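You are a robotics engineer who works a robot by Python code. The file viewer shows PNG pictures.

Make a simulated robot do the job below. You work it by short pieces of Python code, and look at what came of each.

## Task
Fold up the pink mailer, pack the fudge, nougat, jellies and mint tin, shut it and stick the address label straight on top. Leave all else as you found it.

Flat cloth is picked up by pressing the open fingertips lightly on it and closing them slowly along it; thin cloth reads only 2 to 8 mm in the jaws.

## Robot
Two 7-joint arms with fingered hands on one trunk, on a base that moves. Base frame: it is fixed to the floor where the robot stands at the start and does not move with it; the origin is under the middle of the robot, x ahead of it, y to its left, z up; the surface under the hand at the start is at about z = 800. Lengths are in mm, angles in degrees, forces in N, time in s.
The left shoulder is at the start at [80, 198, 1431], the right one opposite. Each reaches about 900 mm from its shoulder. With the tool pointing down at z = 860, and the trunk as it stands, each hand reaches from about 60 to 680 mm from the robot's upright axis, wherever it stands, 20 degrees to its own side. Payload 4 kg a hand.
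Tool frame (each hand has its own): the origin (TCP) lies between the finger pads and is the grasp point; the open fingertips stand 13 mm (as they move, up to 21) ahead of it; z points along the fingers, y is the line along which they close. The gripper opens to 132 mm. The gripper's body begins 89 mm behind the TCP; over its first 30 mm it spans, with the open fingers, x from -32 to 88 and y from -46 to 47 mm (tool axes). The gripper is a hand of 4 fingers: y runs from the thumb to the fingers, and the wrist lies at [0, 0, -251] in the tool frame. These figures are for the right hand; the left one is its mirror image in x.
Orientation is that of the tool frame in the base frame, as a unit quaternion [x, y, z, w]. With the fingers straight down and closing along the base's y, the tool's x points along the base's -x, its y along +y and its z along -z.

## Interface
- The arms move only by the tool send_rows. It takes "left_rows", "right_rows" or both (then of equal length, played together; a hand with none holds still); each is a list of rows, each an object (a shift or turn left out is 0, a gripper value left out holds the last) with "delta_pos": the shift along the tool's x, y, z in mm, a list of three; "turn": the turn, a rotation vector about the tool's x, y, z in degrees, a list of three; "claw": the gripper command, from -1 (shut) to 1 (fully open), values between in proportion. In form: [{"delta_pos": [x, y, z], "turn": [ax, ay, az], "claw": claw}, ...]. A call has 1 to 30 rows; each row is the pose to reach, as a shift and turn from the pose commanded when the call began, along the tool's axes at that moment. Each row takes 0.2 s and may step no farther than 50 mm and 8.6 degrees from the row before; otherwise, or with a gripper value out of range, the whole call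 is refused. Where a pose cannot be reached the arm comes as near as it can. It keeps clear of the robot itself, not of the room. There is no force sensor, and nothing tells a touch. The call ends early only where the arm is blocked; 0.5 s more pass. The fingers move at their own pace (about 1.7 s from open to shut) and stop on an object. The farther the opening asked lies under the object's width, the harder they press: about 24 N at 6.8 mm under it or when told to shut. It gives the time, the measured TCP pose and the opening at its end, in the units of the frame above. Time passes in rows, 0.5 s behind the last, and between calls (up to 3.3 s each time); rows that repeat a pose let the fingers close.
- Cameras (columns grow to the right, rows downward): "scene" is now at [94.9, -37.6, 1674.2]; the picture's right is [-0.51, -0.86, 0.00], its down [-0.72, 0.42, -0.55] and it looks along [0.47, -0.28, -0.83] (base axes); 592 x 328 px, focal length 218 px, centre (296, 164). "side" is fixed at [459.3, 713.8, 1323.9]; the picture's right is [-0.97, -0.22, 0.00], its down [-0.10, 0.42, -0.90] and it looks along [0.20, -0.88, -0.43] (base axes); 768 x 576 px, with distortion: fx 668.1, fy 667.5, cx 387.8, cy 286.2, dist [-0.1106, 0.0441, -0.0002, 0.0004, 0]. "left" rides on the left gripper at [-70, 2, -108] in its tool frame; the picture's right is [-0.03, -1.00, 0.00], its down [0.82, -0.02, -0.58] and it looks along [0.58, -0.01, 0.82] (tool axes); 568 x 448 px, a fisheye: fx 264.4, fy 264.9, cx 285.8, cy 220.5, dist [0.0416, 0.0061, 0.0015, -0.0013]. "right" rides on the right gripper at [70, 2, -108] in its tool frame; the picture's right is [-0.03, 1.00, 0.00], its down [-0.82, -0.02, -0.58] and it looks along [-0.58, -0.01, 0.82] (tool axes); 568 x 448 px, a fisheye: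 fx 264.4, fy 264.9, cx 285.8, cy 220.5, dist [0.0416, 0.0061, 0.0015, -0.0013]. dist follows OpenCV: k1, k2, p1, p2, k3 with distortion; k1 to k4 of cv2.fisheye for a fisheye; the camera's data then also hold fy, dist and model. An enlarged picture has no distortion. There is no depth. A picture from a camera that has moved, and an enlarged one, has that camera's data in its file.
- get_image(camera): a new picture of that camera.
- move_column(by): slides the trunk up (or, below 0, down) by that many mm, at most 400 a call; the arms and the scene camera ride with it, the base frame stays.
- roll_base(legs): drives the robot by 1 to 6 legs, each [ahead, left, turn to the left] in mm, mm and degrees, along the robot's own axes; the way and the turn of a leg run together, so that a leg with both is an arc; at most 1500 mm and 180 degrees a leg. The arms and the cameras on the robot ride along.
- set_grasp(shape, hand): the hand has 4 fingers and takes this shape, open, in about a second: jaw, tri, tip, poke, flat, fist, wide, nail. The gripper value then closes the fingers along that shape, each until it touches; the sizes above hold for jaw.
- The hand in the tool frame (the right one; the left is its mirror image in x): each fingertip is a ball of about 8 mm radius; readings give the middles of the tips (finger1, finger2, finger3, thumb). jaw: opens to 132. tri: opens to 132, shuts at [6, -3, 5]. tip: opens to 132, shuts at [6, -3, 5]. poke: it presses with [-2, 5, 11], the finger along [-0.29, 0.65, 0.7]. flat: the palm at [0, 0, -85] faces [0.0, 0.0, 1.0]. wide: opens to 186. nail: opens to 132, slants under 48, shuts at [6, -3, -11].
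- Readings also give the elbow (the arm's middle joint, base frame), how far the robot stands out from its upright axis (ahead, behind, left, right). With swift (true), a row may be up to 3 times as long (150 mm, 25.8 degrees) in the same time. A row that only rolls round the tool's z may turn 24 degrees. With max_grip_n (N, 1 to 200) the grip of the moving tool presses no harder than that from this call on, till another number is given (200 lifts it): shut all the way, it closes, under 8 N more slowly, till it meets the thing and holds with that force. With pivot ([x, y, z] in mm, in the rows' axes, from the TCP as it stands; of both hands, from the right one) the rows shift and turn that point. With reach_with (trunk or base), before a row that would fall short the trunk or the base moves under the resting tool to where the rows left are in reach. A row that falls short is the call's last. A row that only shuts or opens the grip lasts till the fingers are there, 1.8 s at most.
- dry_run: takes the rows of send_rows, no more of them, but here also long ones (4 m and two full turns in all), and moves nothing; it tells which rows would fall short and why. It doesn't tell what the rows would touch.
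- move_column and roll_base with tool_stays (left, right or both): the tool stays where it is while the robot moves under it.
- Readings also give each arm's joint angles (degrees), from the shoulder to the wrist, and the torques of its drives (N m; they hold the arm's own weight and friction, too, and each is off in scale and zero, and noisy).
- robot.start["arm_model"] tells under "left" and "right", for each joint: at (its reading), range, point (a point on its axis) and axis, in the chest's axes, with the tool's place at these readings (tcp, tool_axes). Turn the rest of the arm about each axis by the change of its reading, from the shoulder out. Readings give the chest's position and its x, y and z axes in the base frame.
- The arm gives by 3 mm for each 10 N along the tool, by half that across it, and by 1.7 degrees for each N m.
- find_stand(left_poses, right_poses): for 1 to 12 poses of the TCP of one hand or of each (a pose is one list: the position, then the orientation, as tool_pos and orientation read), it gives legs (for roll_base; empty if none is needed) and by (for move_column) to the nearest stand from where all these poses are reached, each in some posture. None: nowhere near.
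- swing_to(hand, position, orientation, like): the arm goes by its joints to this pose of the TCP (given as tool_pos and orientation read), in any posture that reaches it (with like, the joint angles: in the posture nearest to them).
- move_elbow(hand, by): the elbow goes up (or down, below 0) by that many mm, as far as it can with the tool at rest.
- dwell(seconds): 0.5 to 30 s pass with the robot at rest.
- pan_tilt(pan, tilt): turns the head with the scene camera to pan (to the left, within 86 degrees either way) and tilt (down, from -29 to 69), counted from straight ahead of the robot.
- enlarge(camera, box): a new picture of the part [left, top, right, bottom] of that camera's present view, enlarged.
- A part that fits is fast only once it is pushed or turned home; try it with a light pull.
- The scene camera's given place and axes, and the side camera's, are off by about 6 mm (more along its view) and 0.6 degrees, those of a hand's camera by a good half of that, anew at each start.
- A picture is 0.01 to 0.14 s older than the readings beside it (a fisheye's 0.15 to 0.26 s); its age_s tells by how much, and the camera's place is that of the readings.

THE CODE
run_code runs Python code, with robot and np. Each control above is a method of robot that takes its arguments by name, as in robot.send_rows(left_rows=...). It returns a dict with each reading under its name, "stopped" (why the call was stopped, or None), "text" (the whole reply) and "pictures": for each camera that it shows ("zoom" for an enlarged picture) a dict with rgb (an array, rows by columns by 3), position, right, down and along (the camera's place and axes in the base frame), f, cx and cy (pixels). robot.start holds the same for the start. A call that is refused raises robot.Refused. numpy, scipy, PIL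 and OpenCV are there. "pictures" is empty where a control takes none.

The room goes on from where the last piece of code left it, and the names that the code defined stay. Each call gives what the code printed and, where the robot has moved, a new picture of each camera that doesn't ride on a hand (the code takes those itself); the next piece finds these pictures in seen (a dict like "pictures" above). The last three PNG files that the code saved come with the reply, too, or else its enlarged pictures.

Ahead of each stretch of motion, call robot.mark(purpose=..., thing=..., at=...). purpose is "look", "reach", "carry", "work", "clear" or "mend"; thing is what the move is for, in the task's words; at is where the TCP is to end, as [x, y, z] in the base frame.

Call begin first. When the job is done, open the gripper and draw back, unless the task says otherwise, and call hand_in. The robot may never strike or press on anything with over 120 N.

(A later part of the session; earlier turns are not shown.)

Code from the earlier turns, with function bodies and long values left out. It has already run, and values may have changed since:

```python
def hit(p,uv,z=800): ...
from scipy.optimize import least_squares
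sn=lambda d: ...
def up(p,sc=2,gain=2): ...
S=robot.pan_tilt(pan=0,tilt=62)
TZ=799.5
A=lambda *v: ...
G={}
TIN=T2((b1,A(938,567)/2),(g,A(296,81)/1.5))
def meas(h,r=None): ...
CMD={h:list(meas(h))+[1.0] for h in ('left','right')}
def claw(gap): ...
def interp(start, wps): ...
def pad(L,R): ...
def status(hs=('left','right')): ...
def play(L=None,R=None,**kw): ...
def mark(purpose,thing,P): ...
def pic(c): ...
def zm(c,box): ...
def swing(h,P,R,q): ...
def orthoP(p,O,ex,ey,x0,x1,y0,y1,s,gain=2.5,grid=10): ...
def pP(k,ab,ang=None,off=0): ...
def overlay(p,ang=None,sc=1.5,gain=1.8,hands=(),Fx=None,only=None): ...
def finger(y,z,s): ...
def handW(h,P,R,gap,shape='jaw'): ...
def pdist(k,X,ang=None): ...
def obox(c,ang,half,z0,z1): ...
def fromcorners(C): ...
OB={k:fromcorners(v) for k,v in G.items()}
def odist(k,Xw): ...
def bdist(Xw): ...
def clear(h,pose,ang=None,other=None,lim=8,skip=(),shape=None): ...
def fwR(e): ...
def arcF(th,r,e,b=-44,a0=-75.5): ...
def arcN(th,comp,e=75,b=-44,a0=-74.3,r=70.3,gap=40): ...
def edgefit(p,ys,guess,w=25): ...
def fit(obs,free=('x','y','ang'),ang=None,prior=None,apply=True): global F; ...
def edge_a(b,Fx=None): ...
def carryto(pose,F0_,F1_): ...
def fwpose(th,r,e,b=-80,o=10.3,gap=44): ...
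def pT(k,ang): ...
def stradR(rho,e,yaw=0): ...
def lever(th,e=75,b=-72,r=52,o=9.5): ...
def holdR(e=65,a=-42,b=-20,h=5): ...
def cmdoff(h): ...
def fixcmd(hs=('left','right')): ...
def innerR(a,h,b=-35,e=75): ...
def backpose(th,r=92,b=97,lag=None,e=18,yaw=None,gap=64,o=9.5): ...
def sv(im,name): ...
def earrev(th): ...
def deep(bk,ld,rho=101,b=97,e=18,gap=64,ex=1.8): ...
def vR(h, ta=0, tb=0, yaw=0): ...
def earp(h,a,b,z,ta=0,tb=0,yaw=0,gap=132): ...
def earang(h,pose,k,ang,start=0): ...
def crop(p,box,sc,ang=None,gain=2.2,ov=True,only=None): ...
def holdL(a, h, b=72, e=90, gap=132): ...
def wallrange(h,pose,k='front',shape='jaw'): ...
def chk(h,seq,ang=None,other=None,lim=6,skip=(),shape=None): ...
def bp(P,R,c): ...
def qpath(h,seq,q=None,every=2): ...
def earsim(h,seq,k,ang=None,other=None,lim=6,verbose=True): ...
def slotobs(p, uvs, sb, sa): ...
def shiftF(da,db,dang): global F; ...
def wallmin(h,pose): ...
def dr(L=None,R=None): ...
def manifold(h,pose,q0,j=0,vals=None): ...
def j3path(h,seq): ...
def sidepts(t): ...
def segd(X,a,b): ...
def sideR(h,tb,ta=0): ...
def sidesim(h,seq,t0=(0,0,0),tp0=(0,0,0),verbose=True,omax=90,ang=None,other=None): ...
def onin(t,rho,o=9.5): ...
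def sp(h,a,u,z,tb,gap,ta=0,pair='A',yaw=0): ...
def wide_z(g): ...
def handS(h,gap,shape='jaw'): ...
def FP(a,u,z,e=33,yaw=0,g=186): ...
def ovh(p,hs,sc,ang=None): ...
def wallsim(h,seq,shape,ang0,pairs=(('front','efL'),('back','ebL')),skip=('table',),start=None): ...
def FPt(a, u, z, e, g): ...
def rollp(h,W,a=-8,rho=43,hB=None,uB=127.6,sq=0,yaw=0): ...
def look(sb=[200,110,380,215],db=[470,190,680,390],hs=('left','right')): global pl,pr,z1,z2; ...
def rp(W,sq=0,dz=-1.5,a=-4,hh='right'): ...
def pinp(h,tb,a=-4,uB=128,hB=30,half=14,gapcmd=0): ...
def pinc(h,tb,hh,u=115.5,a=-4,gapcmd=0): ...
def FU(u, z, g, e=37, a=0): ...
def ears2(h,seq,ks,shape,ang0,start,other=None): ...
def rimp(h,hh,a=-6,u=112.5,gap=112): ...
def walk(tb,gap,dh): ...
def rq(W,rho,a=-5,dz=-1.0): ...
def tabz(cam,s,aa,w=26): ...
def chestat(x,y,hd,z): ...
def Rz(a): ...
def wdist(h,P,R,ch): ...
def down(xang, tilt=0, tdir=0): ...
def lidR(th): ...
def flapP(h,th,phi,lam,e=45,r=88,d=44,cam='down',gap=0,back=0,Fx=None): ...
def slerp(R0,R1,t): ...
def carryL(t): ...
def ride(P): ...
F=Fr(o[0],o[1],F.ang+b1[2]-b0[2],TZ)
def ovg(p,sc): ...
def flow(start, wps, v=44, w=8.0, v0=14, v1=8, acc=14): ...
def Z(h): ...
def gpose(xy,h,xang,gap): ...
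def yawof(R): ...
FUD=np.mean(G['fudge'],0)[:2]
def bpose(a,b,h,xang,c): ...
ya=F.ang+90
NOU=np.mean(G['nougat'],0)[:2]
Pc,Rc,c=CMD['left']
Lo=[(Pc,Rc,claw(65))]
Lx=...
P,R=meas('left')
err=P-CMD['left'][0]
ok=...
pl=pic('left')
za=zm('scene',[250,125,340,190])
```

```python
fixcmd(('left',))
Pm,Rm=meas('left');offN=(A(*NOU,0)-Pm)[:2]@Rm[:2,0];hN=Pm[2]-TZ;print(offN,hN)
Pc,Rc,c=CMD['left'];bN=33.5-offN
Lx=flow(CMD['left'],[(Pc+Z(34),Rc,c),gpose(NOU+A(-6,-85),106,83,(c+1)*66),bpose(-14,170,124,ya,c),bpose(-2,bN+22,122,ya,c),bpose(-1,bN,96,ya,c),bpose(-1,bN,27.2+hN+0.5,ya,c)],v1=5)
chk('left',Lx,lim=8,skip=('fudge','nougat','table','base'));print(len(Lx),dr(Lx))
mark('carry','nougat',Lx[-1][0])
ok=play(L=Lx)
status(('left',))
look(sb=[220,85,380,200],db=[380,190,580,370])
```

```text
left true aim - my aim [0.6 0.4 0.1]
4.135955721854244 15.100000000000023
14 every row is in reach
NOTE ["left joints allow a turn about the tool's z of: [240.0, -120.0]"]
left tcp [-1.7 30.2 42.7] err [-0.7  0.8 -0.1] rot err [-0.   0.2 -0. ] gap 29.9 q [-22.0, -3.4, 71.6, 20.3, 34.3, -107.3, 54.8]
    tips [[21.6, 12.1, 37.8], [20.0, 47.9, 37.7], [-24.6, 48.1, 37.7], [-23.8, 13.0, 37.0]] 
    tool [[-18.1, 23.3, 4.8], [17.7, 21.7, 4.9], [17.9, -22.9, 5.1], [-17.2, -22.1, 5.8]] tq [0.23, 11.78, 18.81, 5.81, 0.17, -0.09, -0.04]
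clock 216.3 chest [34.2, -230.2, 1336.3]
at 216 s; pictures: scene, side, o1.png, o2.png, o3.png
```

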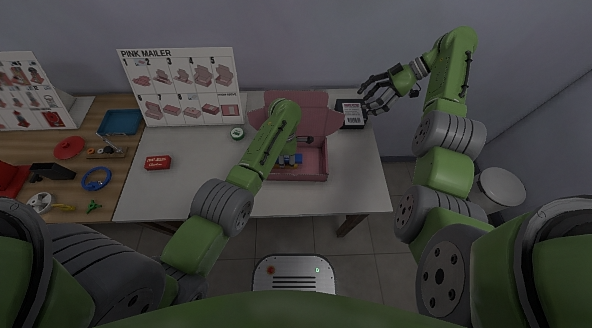

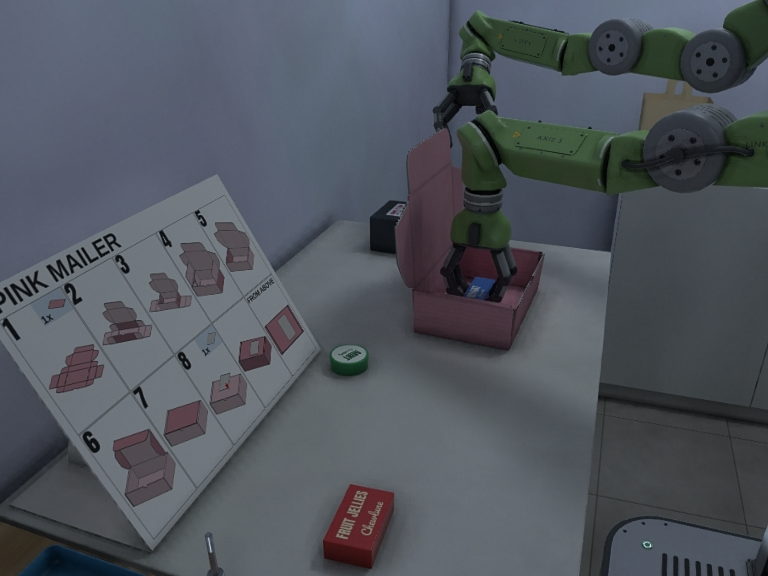

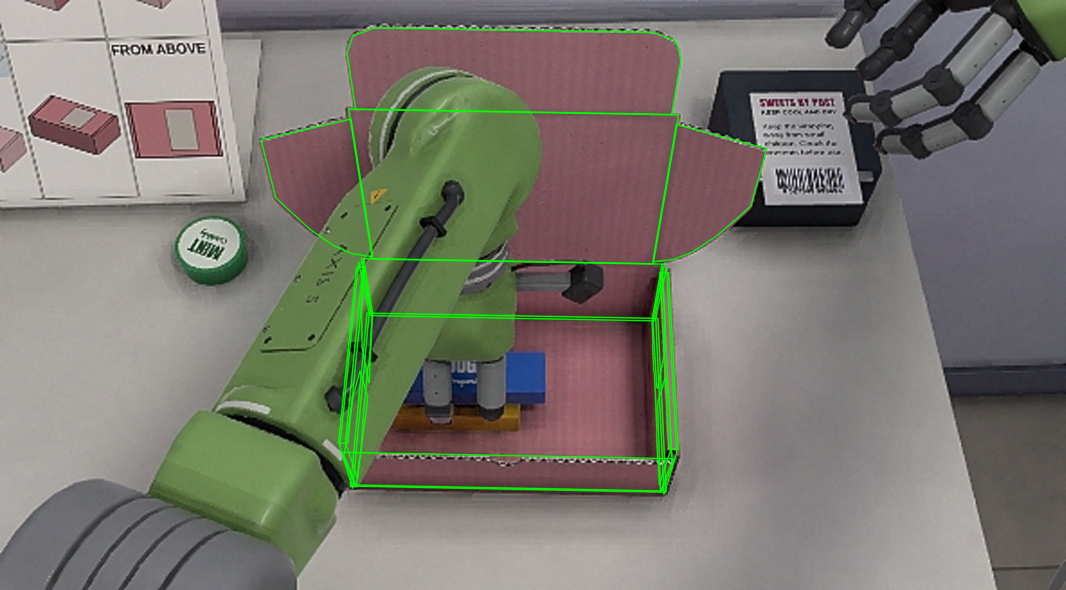

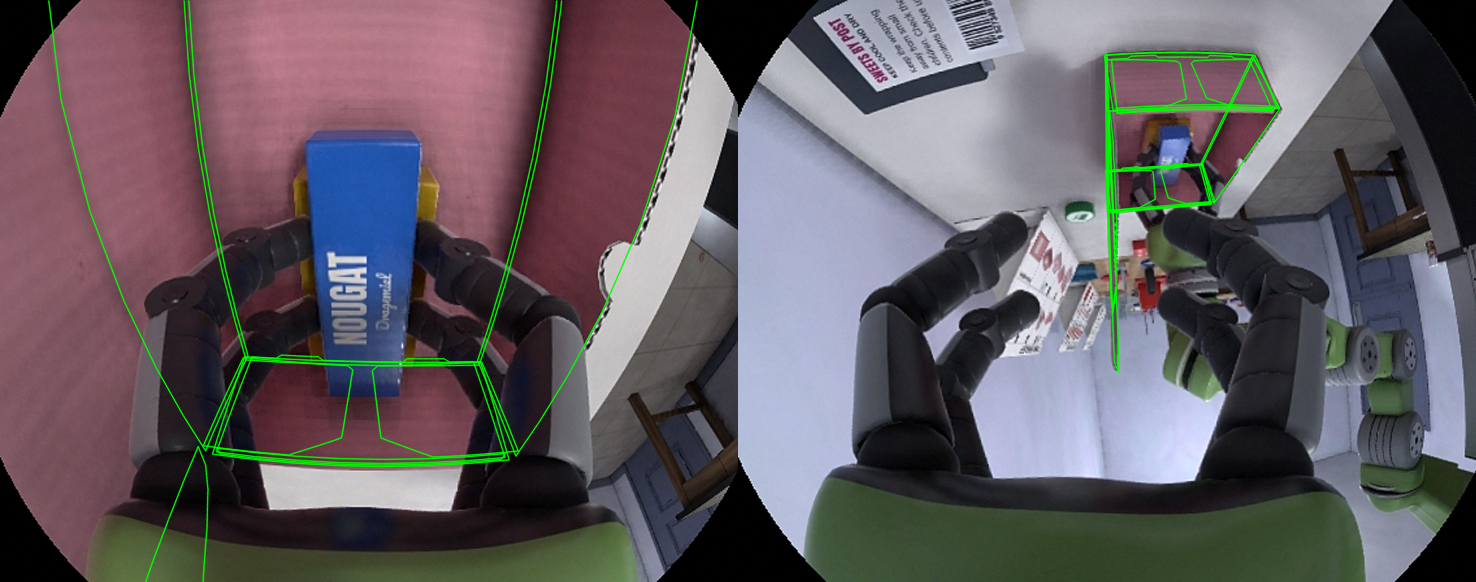

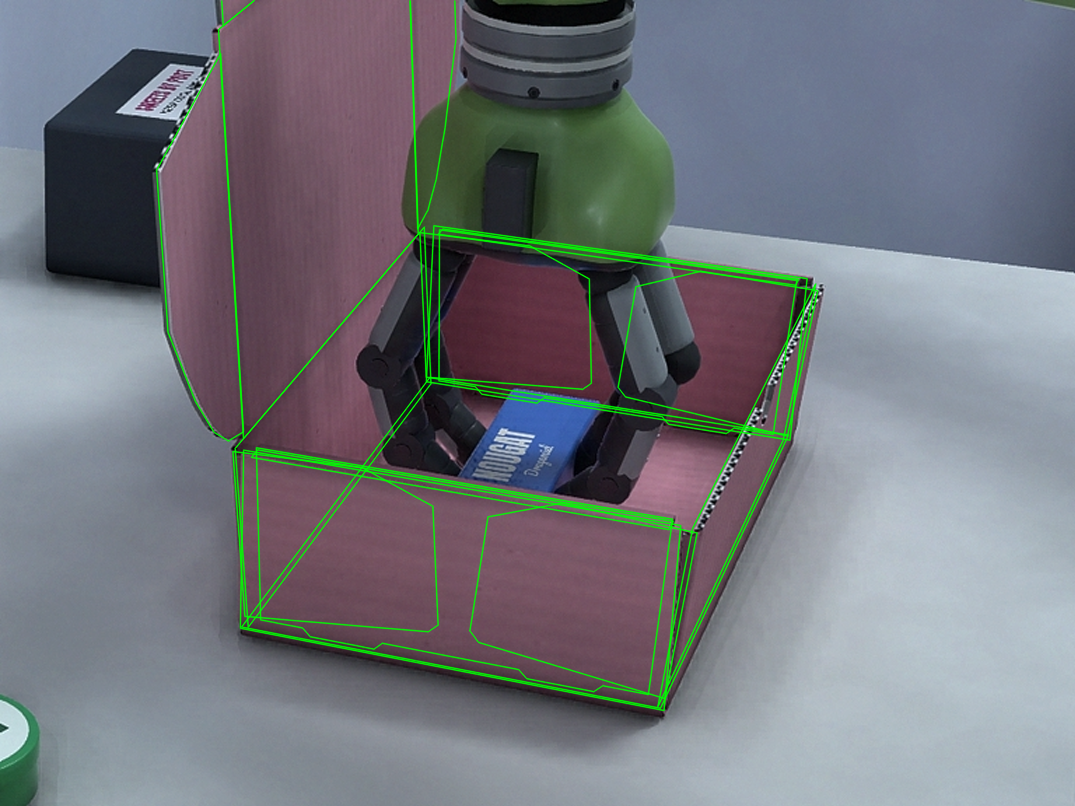

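```python
print(OB['fudge'])
def setOB(k,a,b,ang,hf,h0,h1): OB[k]=(F.w(A(a,b,0))[:2],F.ang+ang,A(*hf),TZ+h0,TZ+h1)
setOB('fudge',-1,43,90,(49.5,27),3,27.2);setOB('nougat',-1.5,34,90,(59.5,17),27.2,46.7)
JEL=np.mean(G['jellies'],0)[:2];yj=-2.3
Pc,Rc,c=CMD['left']
Lo=[(Pc,Rc,claw(47))]
Lx=flow(Lo[-1],[bpose(-1,bN,80,ya,claw(50)),bpose(-5,62,112,ya-3,claw(54)),bpose(-25,190,114,ya-25,claw(70)),gpose(JEL+A(-18,-95),95,10,100),gpose(JEL+A(-1,0),58,yj,106),gpose(JEL+A(-1,0),18,yj,106)])
chk('left',Lx,lim=8,skip=('table','base'));print(len(Lx),dr(Lo+Lx))
qpath('left',Lx)
```

```text
(array([463.66051913, 224.85059904]), np.float64(76.10173454531748), array([49.49853218, 26.77697094]), 799.5, np.float64(823.7474170205086))
16 every row is in reach
left q min [ -22.  -23.   31.   20.   32. -127.  -91.] max [  39.   27.   89.   38.   45. -103.   57.] end [  39.   27.   31.   27.   32. -103.  -91.] worst 0.0
at 216 s; pictures: scene, side
```

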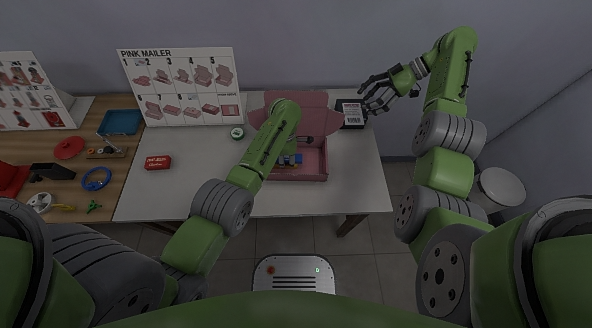

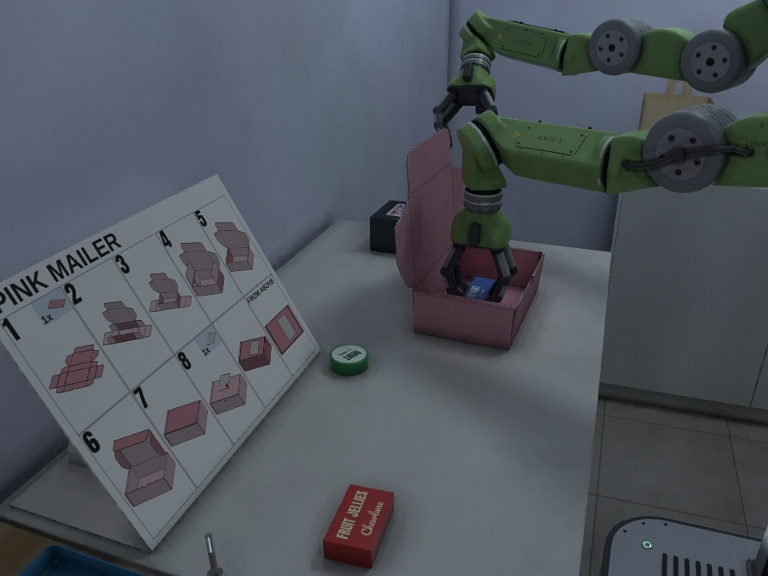

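```python
mark('clear','nougat',Pc)
ok=play(L=Lo)
mark('reach','jellies',Lx[-1][0])
ok=ok and play(L=Lx)
P,R=meas('left');err=P-A(*JEL,TZ+18);print('err',err.round(1))
if ok and abs(err[0])<3.5 and abs(err[1])<7:
    ok=play(L=[(CMD['left'][0],CMD['left'][1],claw(68))],max_grip_n=14)
status(('left',))
pl=pic('left');sv(ovg(pl,1.5),'o1.png')
za=zm('scene',[250,125,340,190]);sv(overlay(za,sc=1.8),'o2.png')
```

```text
NOTE ["left joints allow a turn about the tool's z of: [240.0, -120.0]"]
NOTE ["left joints allow a turn about the tool's z of: [80.0, -260.0]"]
err [0.7 1.9 0.4]
NOTE ["left joints allow a turn about the tool's z of: [80.0, -260.0]"]
left tcp [-16.8 543.1  17. ] err [ 3.3  1.2 -1. ] rot err [0.1 0.2 0. ] gap 79.3 q [38.4, 28.1, 29.6, 28.1, 32.3, -103.5, -90.6]
    tips [[-29.5, 495.5, 12.1], [6.8, 500.2, 12.3], [-5.1, 593.3, 12.3], [-39.8, 590.6, 11.6]] 
    tool [[-18.2, 45.8, 4.9], [18.4, 45.4, 4.5], [17.4, -48.5, 4.7], [-17.3, -49.8, 5.6]] tq [-0.24, 16.58, 18.49, 5.92, 0.11, -0.11, 0.03]
clock 223.1 chest [34.8, -227.5, 1337.6]
at 223 s; pictures: scene, side, o1.png, o2.png
```

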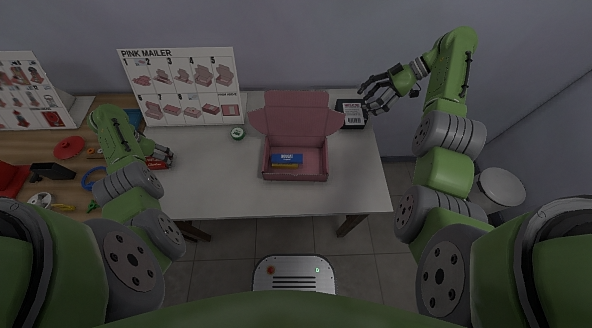

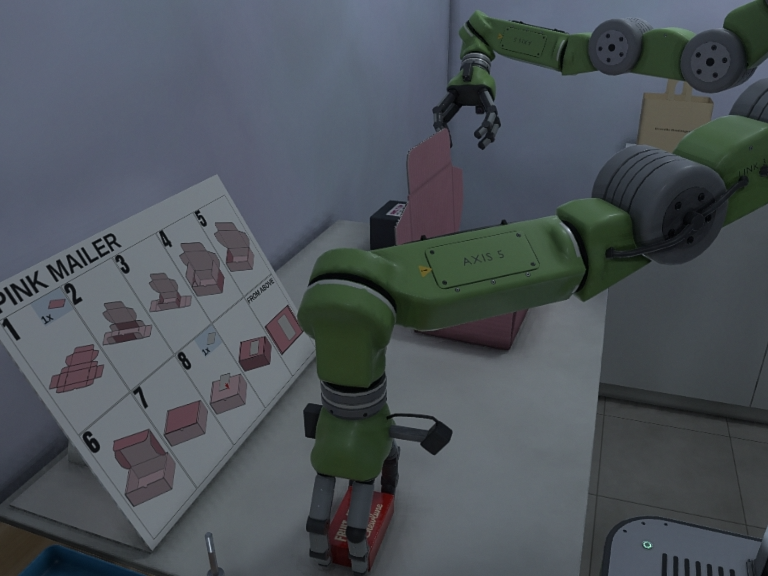

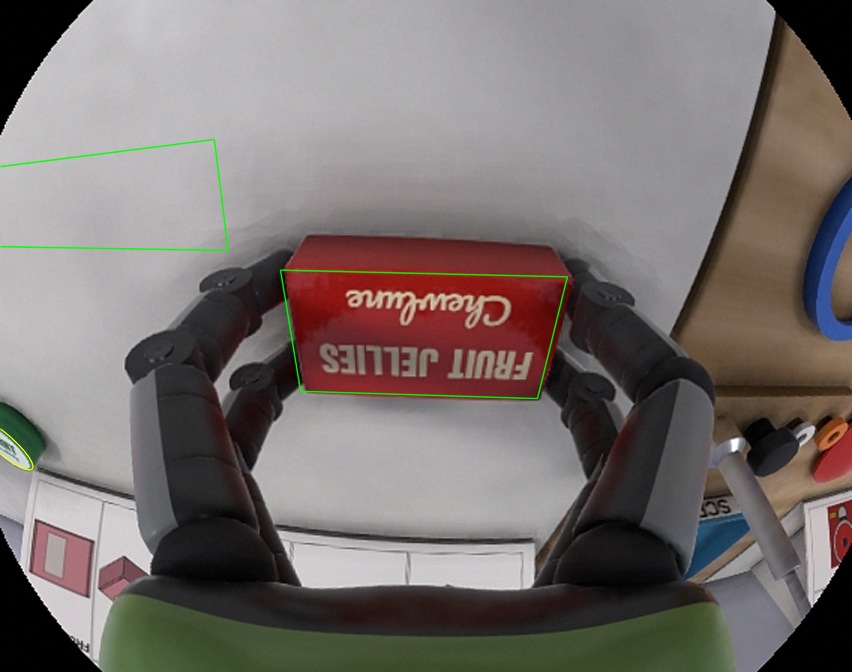

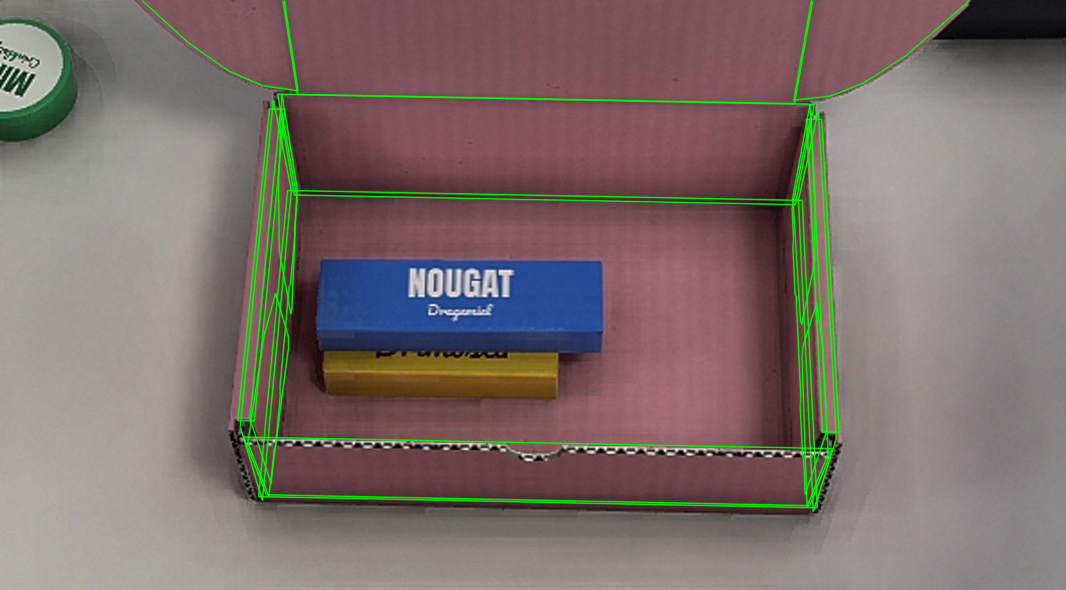

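```python
print([F.l(hit(za,A(*uv)/1.8,TZ+46.7)).round(1) for uv in ((602,262),(603,333),(320,261),(317,331))])
Pc,Rc,c=CMD['left'];hJ=meas('left')[0][2]-TZ;yb=F.ang-90
Lx=flow(CMD['left'],[(Pc+Z(34),Rc,c),gpose(JEL+A(-22,-90),108,-16,(c+1)*66),bpose(-22,170,125,yb+18,c),bpose(-3,-10,118,yb,c),bpose(-1,-62,92,yb,c),bpose(-1,-63,3+hJ+0.5,yb,c)],v1=5)
Lchk=[(p[0],p[1],claw(82)) for p in Lx]
chk('left',Lchk,other=tuple(CMD['right']),lim=9,skip=('jellies','table','base'));print(len(Lx),dr(Lx));qpath('left',Lx)
for p in Lx[-7:]: print(F.l(p[0]).round(),round(yawof(p[1])))
```

```text
[array([ 16. , -25.3,  46.7]), array([-18.3, -25.9,  46.7]), array([13.8, 94.4, 46.7]), array([-20. ,  93.2,  46.7])]
21 every row is in reach
left q min [ -32.  -17.   35.   30.   35. -140. -113.] max [  38.   25.   72.   54.   54. -108.  -84.] end [ -32.   15.   38.   38.   36. -111. -113.] worst 0.0
[-10.  62. 123.] -92
[ -6.  19. 120.] -96
[ -2. -24. 115.] -99
[ -1. -61.  96.] -99
[ -1. -63.  57.] -99
[ -1. -63.  32.] -99
[ -1. -63.  20.] -99
at 223 s; pictures: scene, side
```

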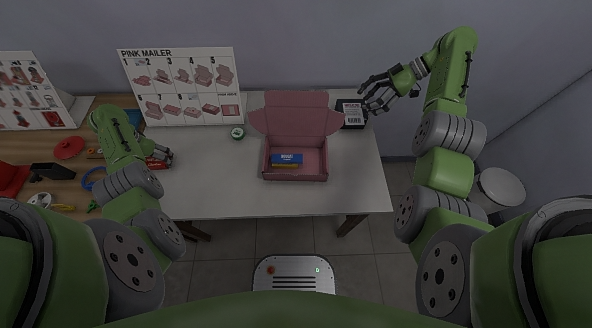

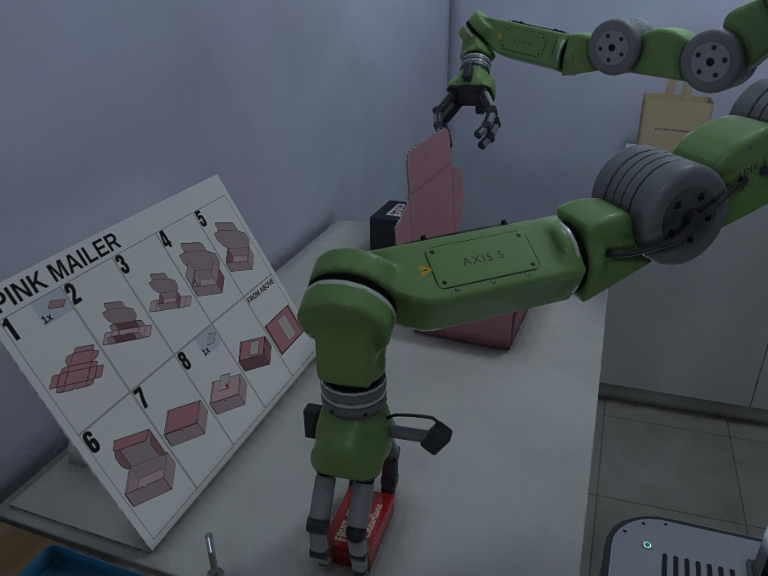

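```python
mark('carry','jellies',Lx[-1][0])
ok=play(L=Lx)
status(('left',))
look(sb=[220,85,380,200],db=[380,190,580,370])
```

```text
NOTE ["left joints allow a turn about the tool's z of: [60.0, -290.0]"]
left tcp [ -1.3 -63.4  20.9] err [-0.3 -0.4  0.4] rot err [ 0.1  0.1 -0.3] gap 79.2 q [-32.2, 15.0, 36.6, 40.8, 37.0, -112.9, -112.3]
    tips [[-47.1, -45.0, 16.1], [-46.8, -81.6, 16.4], [47.1, -81.0, 16.1], [48.5, -46.4, 15.2]] 
    tool [[-18.2, 45.8, 4.9], [18.4, 45.4, 4.5], [17.4, -48.5, 4.7], [-17.3, -49.8, 5.6]] tq [1.07, 13.62, 16.08, 5.1, -0.06, -0.11, -0.01]
clock 228.3 chest [34.2, -229.8, 1335.4]
at 228 s; pictures: scene, side, o1.png, o2.png, o3.png
```

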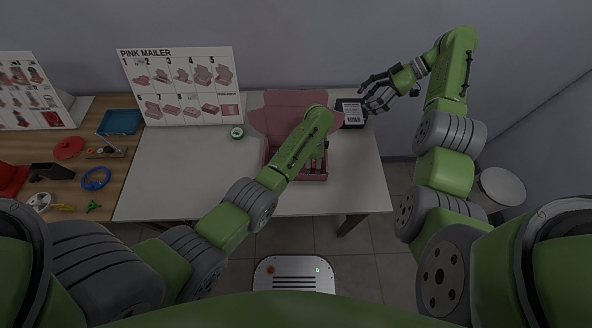

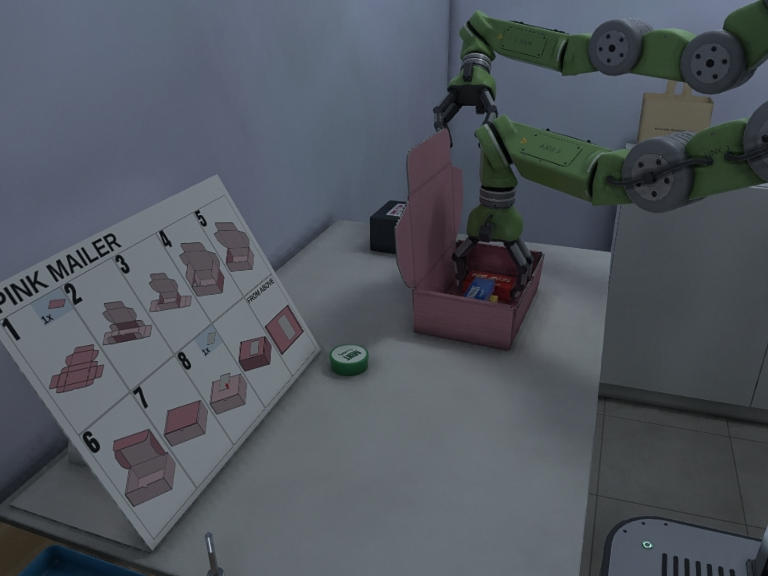

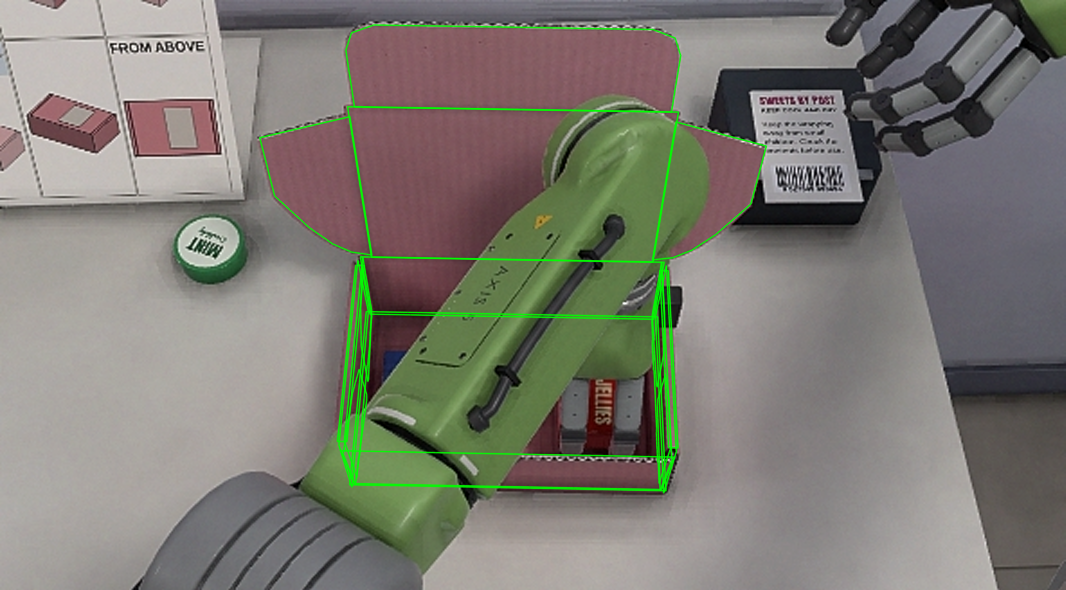

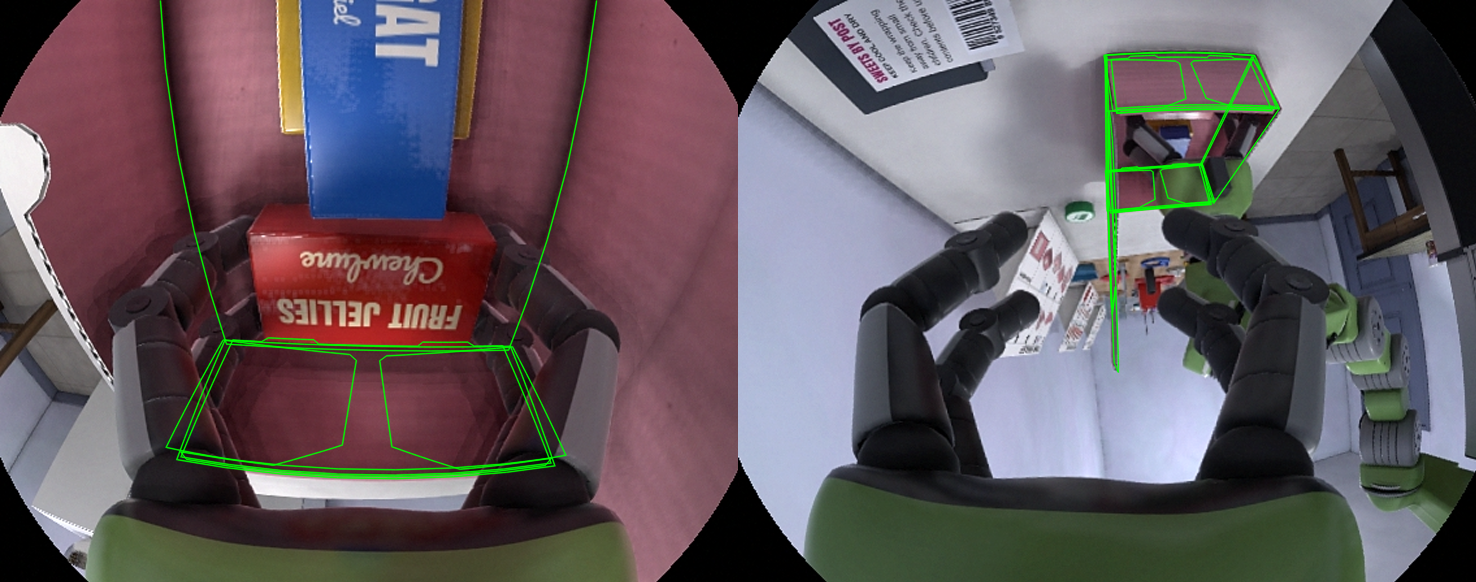

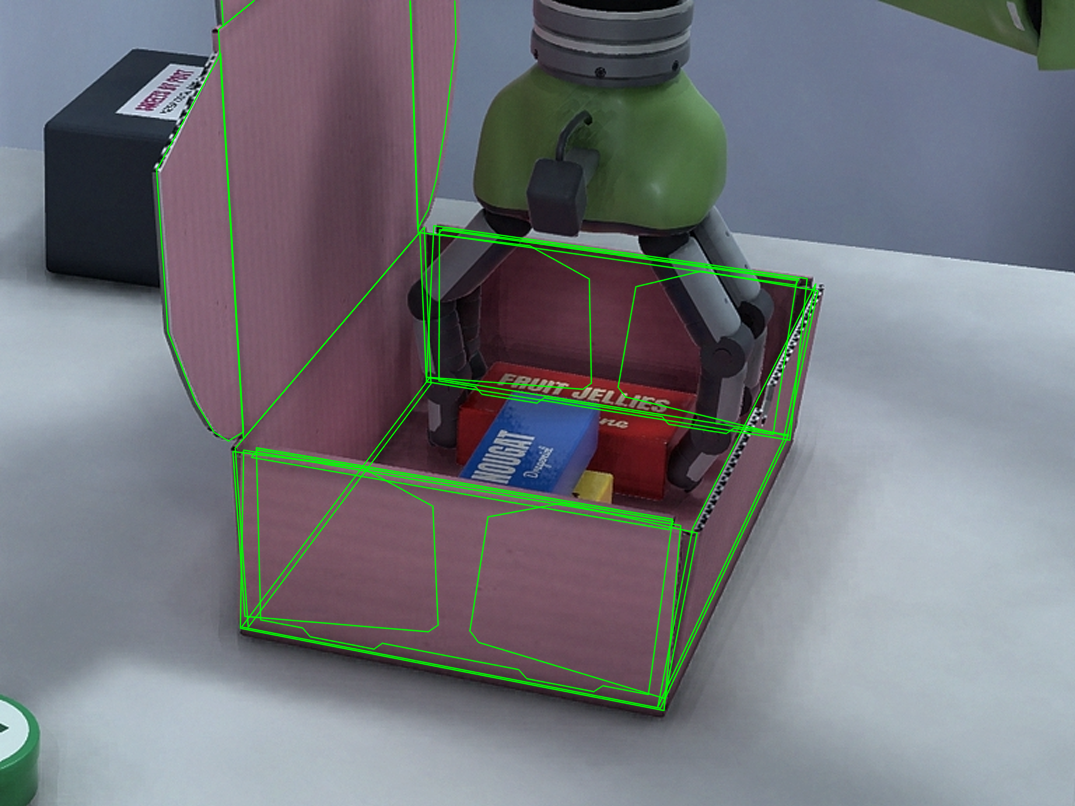

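```python
setOB('jellies',0,-61.5,0,(41.5,24.5),3,28.9)
print(F.l(TIN),OB['tin'])
T2=TIN[:2];tb_=F.l(TIN);yt=-8
Pc,Rc,c=CMD['left']
Lo=[(Pc-Z(0.8),Rc,claw(93))]
Lx=flow(Lo[-1],[bpose(-1,-63,70,yb,claw(93)),bpose(-6,-35,110,yb+4,claw(90)),bpose(-18,130,116,yb+42,claw(84)),bpose(20,250,105,yb+74,claw(80)),bpose(100,tb_[1]+14,78,yt-1,claw(78)),gpose(T2+A(-1,1),48,yt,78),gpose(T2+A(-1,1),17,yt,78)])
chk('left',Lx,lim=16,skip=('table','base','jellies','nougat','front','back'));print(len(Lx),dr(Lo+Lx))
qpath('left',Lx)
```

```text
[129.2664414  249.7169088   21.02552919] (array([703.7082144 , -78.89149546]), 0, array([27., 27.]), 799.5, np.float64(820.5255291882127))
0 [ -1. -63.  40.] {'lid': (12.4, '-m')}
1 [ -1. -63.  74.] {'lid': (15.0, '-m')}
15 [128. 251.  32.] {'tin': (9.0, '+tip')}
16 [128. 251.  17.] {'tin': (8.0, '+tip')}
17 every row is in reach
left q min [ -32.  -15.   20.   22.   30. -136. -110.] max [  6.  39.  73.  49.  51. -97. -61.] end [  4.  39.  20.  22.  30. -97. -65.] worst 0.0
at 228 s; pictures: scene, side
```

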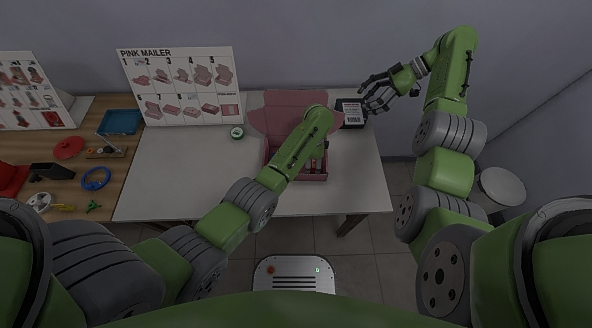

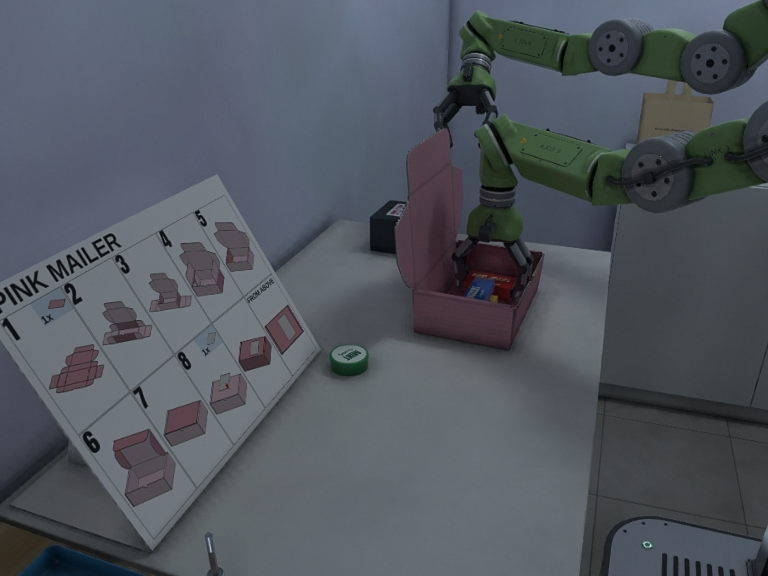

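```python
mark('clear','jellies',Lo[0][0])
ok=play(L=Lo)
mark('reach','mint tin',Lx[-1][0])
ok=ok and play(L=Lx)
P,R=meas('left');err=P-A(*T2,TZ+17);print('err',err.round(1))
if ok and abs(err[0])<5 and abs(err[1])<7:
    ok=play(L=[(CMD['left'][0],CMD['left'][1],claw(34))],max_grip_n=12)
status(('left',))
pl=pic('left');sv(ovg(pl,1.5),'o1.png')
za=zm('scene',[250,125,340,190]);sv(overlay(za,sc=1.8),'o2.png')
```

```text
NOTE ["left joints allow a turn about the tool's z of: [60.0, -290.0]"]
NOTE ["left joints allow a turn about the tool's z of: [110.0, -240.0]"]
err [ 2.6  2.8 16.7]
NOTE ["left joints allow a turn about the tool's z of: [110.0, -240.0]"]
left tcp [132.1 253.7  17.6] err [3.9 3.1 0.6] rot err [-0.6  0.2  0.1] gap 31.9 q [4.7, 39.5, 22.0, 19.5, 30.0, -97.2, -65.4]
    tips [[115.2, 231.2, 13.4], [150.2, 231.6, 12.2], [150.1, 274.7, 12.9], [113.5, 276.6, 12.6]] 
    tool [[-17.3, 22.1, 4.5], [17.7, 22.4, 5.6], [18.4, -20.7, 4.4], [-18.1, -23.3, 4.8]] tq [-1.65, 16.04, 15.6, 4.76, 0.14, -0.15, 0.0]
clock 236.8 chest [36.2, -227.9, 1332.5]
at 237 s; pictures: scene, side, o1.png, o2.png
```

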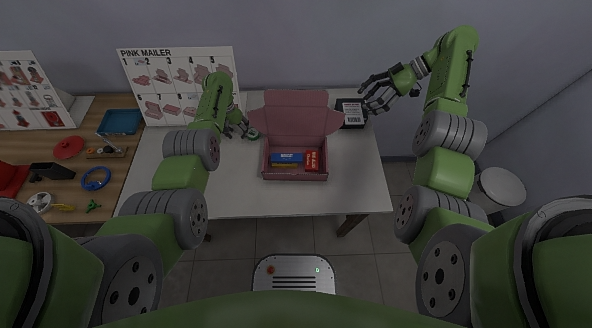

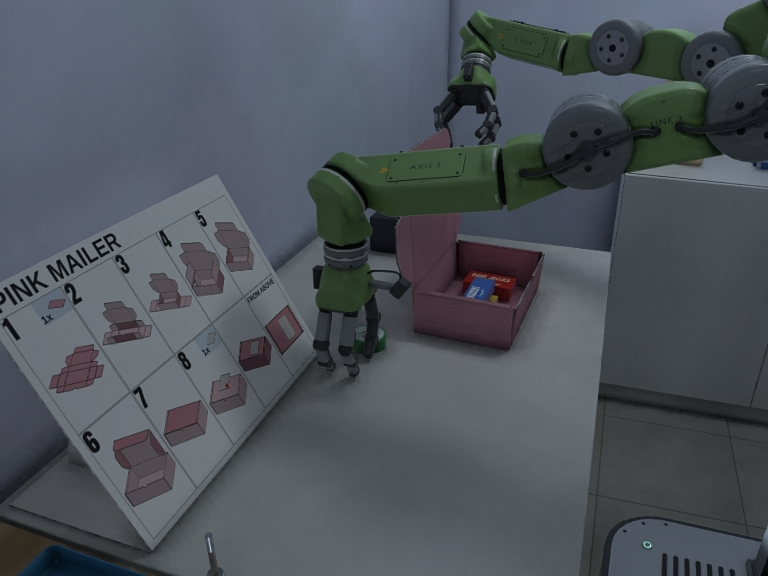

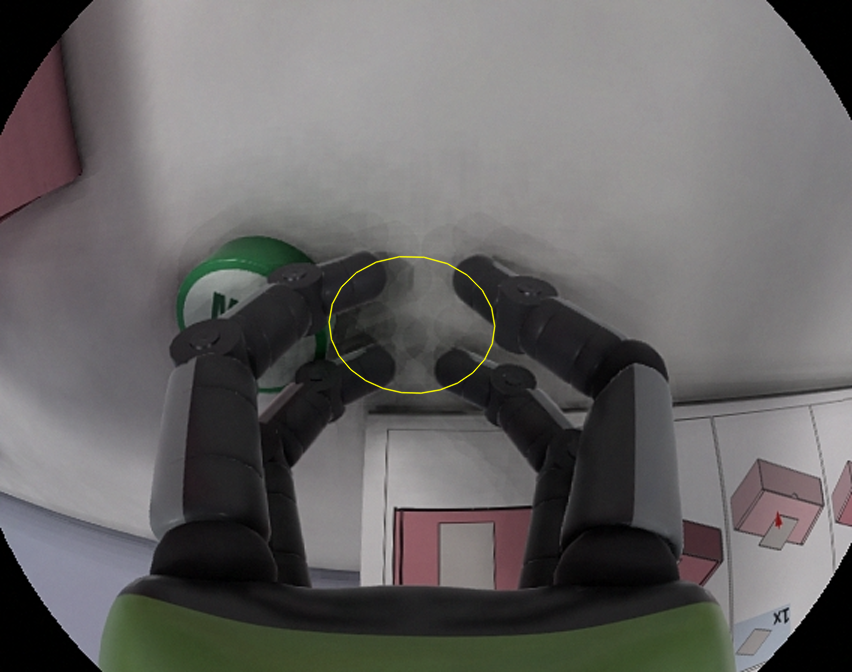

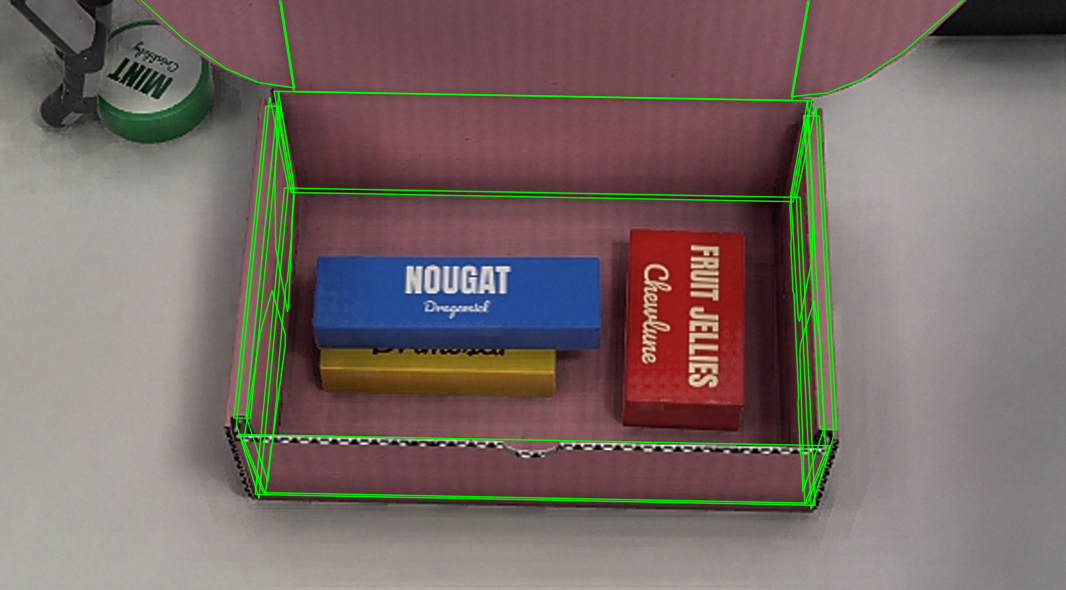

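```python
zs=zm('scene',[232,118,276,150]);zd=zm('side',[335,315,405,365]);zl=zm('left',[100,140,240,280])
sv(up(zs,1.6,1.8),'o1.png');sv(up(zd,1.2,1.8),'o2.png');sv(up(zl,1.4,1.8),'o3.png')
print(S['text'])
```

```text
clock: 236.8
left_tool_pos: [707.1, -75.4, 817.1]
left_orientation: [0.998, -0.069, -0.002, 0.005]
left_finger_gap: 31.9
left_shape: jaw
left_fingertips: [[-17.3, 22.1, 4.5], [17.7, 22.4, 5.6], [18.4, -20.7, 4.4], [-18.1, -23.3, 4.8]]
left_joint angles: [4.7, 39.5, 22.0, 19.5, 30.0, -97.2, -65.4]
left_joint torques: [-1.65, 16.04, 15.6, 4.76, 0.14, -0.15, 0.0]
left_elbow: [406.8, -59.2, 1154.7]
right_tool_pos: [609.0, -545.1, 1039.5]
right_orientation: [-0.595, 0.705, 0.284, 0.261]
right_finger_gap: 50.9
right_shape: jaw
right_fingertips: [[17.7, 32.9, 5.3], [-17.8, 33.5, 5.7], [-18.5, -32.6, 4.2], [19.4, -33.2, 5.0]]
right_joint angles: [21.6, 40.6, 40.4, 16.3, 106.9, -151.2, -124.3]
right_joint torques: [0.8, 22.83, 9.76, 4.15, 1.07, 0.38, 0.06]
right_elbow: [327.1, -572.4, 1217.5]
left joints allow a turn about the tool's z of: [110.0, -240.0]
trunk travel left (down, up): [-746.0, 94.0]
robot x, y, heading: [32.4, -226.4, -7.6]
stands out: [706.0, 275.0, 307.0, 470.0]
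chest position: [36.2, -227.9, 1332.5]
chest axes: [[0.991, -0.1338, -0.005], [0.1337, 0.991, -0.0006], [0.005, -0.0001, 1.0]]
head pan, tilt: [0.1, 61.9]
at 237 s; pictures: o1.png, o2.png, o3.png
```

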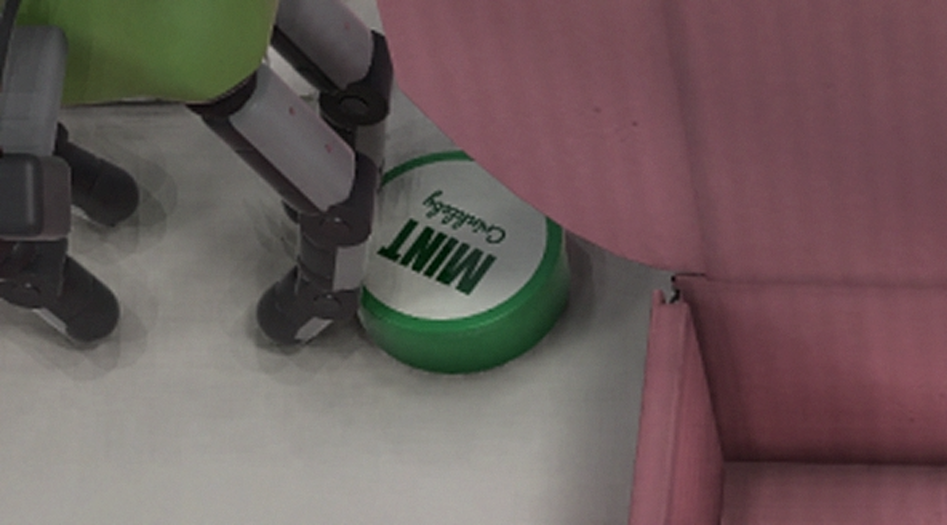

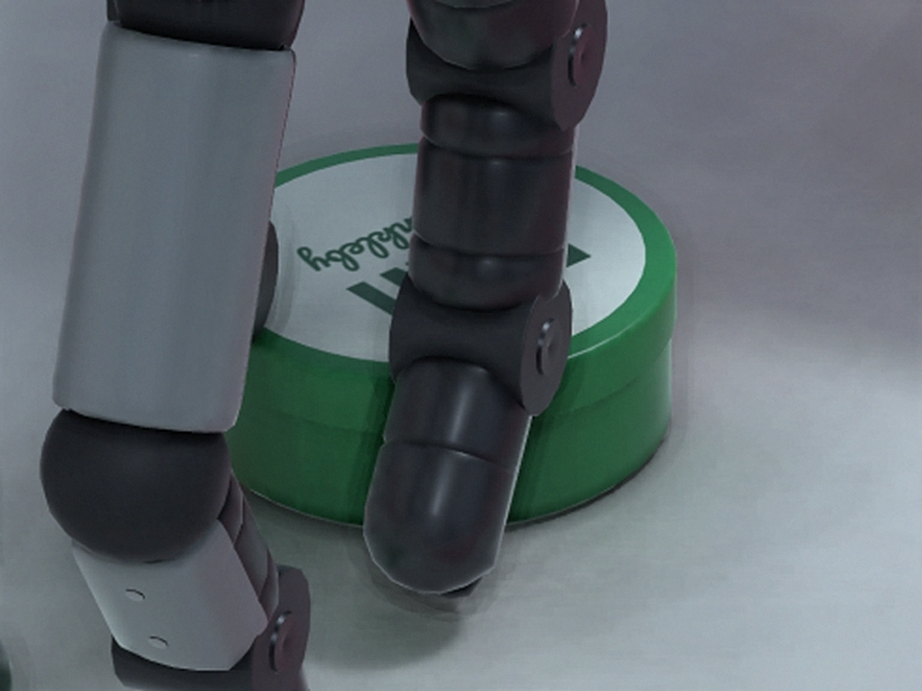

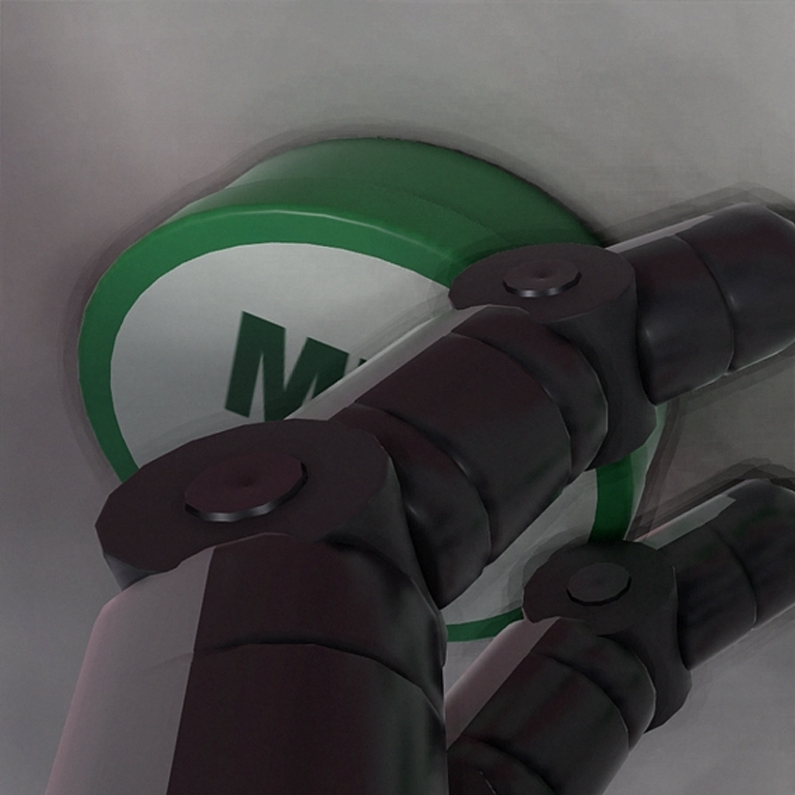

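```python
W=[(zs,1.6,[(460,162),(420,168),(385,186),(546,235),(535,268),(500,299),(460,315),(420,319),(385,311),(366,295)]),(zd,1.2,[(275,186),(330,164),(410,153),(580,181),(625,210),(645,255),(630,300),(575,343),(385,360),(320,351),(265,327)]),(zl,1.4,[(270,242),(200,255),(140,300),(111,370),(122,440),(340,248),(430,272)])]
def rs(x): return np.array([np.linalg.norm(hit(p,A(*uv)/sc,x[2])[:2]-x[:2])-x[3] for p,sc,U in W for uv in U])
s=least_squares(rs,[690,-140,821,24]);print(s.x,np.abs(s.fun).max())
T3=s.x[:3];print(F.l(T3))
print([round(np.linalg.norm(hit(p,A(*uv)/sc,T3[2])[:2]-T3[:2]),1) for p,sc,uv in [(zs,1.6,(460,152)),(zs,1.6,(563,235)),(zd,1.2,(410,144)),(zd,1.2,(675,255)),(zl,1.4,(80,360))]])
OB['tin']=(T3[:2],0,A(20,20),TZ,T3[2])
res=[]
for yaw in range(-130,91,10):
    for tilt in (0,6,10,14):
        for tdir in ((90,) if tilt==0 else (45,80,120)):
            R=down(yaw,tilt,tdir);P=A(*T3[:2],TZ+12.5+18*sn(tilt)*0.6)-5*R[:,2]
            cmin=99
            for bk in (0,20,40):
                c=clear('left',(P-bk*R[:,2],R,claw(76)),lim=40,skip=('table','tin'));m=min(c.items(),key=lambda kv:kv[1][0]) if c else ('',(40,''))
                if m[1][0]<cmin: cmin=m[1][0];who=m
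            res.append((cmin,yaw,tilt,tdir,who))
for t in (0,6,10,14): print(sorted([r for r in res if r[2]==t],key=lambda r:-r[0])[:5])
```

```text
[ 692.84571362 -143.22997423  821.04047496   24.82770248] 1.6895079025468185
[128.58588041 184.47144451  21.54047496]
[np.float64(27.5), np.float64(29.7), np.float64(27.3), np.float64(28.5), np.float64(27.6)]
[(-6.3, -130, 0, 90, ('flL', (-6.3, 'wrist'))), (-6.3, -120, 0, 90, ('flL', (-6.3, 'wrist'))), (-6.3, -60, 0, 90, ('flL', (-6.3, 'wrist'))), (-6.3, -20, 0, 90, ('flL', (-6.3, 'wrist'))), (-6.3, -10, 0, 90, ('flL', (-6.3, 'wrist')))]
[(10.5, -10, 6, 45, ('flL', (10.5, 'body'))), (7.1, -120, 6, 45, ('flL', (7.1, 'body'))), (6.5, -130, 6, 45, ('flL', (6.5, 'body'))), (5.5, -20, 6, 45, ('flL', (5.5, 'body'))), (5.5, 0, 6, 45, ('flL', (5.5, 'cam')))]
[(16.1, -10, 10, 45, ('flL', (16.1, 'body'))), (15.0, -120, 10, 45, ('flL', (15.0, 'body'))), (12.6, -130, 10, 45, ('flL', (12.6, 'body'))), (11.7, -20, 10, 45, ('flL', (11.7, 'body'))), (11.0, -110, 10, 45, ('flL', (11.0, 'body')))]
[(22.1, -120, 14, 45, ('flL', (22.1, 'body'))), (21.3, -10, 14, 45, ('flL', (21.3, 'body'))), (19.4, -130, 14, 45, ('flL', (19.4, 'body'))), (18.0, -110, 14, 45, ('flL', (18.0, 'body'))), (18.0, 70, 14, 45, ('flL', (18.0, 'body')))]
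at 237 s; pictures: none, as the robot has not moved
```

```python
fixcmd(('left',))
Pc,Rc,c=CMD['left'];yt=F.ang
tg=A(128.6,214,17)
OB['tin']=(T3[:2],F.ang,A(22,24),TZ,T3[2])
Lx=interp(CMD['left'],[(Pc+Z(16),Rc,claw(36),20,1),(Pc+Z(34)+F.R@A(0,-4,0),Rc,claw(52),20,1),bpose(126.5,230,52,yt,claw(92))+(12,2),bpose(126.5,213,46,yt,1.0)+(12,3)])
chk('left',Lx+[bpose(*tg,yt,1.0),bpose(*tg,yt,claw(48))],lim=14,skip=('table',));print(len(Lx),dr(Lx))
```

```text
left true aim - my aim [-0.2 -1.  -1.4]
0 [128. 250.  32.] {'tin': (7.6, '+tip')}
4 [126. 224.  50.] {'flL': (12.3, 'body')}
5 [126. 219.  48.] {'flL': (7.3, 'body')}
6 [126. 213.  46.] {'flL': (3.0, 'body')}
7 [129. 214.  17.] {'flL': (7.0, 'body'), 'tin': (10.4, '+d')}
8 [129. 214.  17.] {'flL': (7.0, 'body'), 'tin': (-8.3, '+d')}
7 every row is in reach
at 237 s; pictures: scene, side
```

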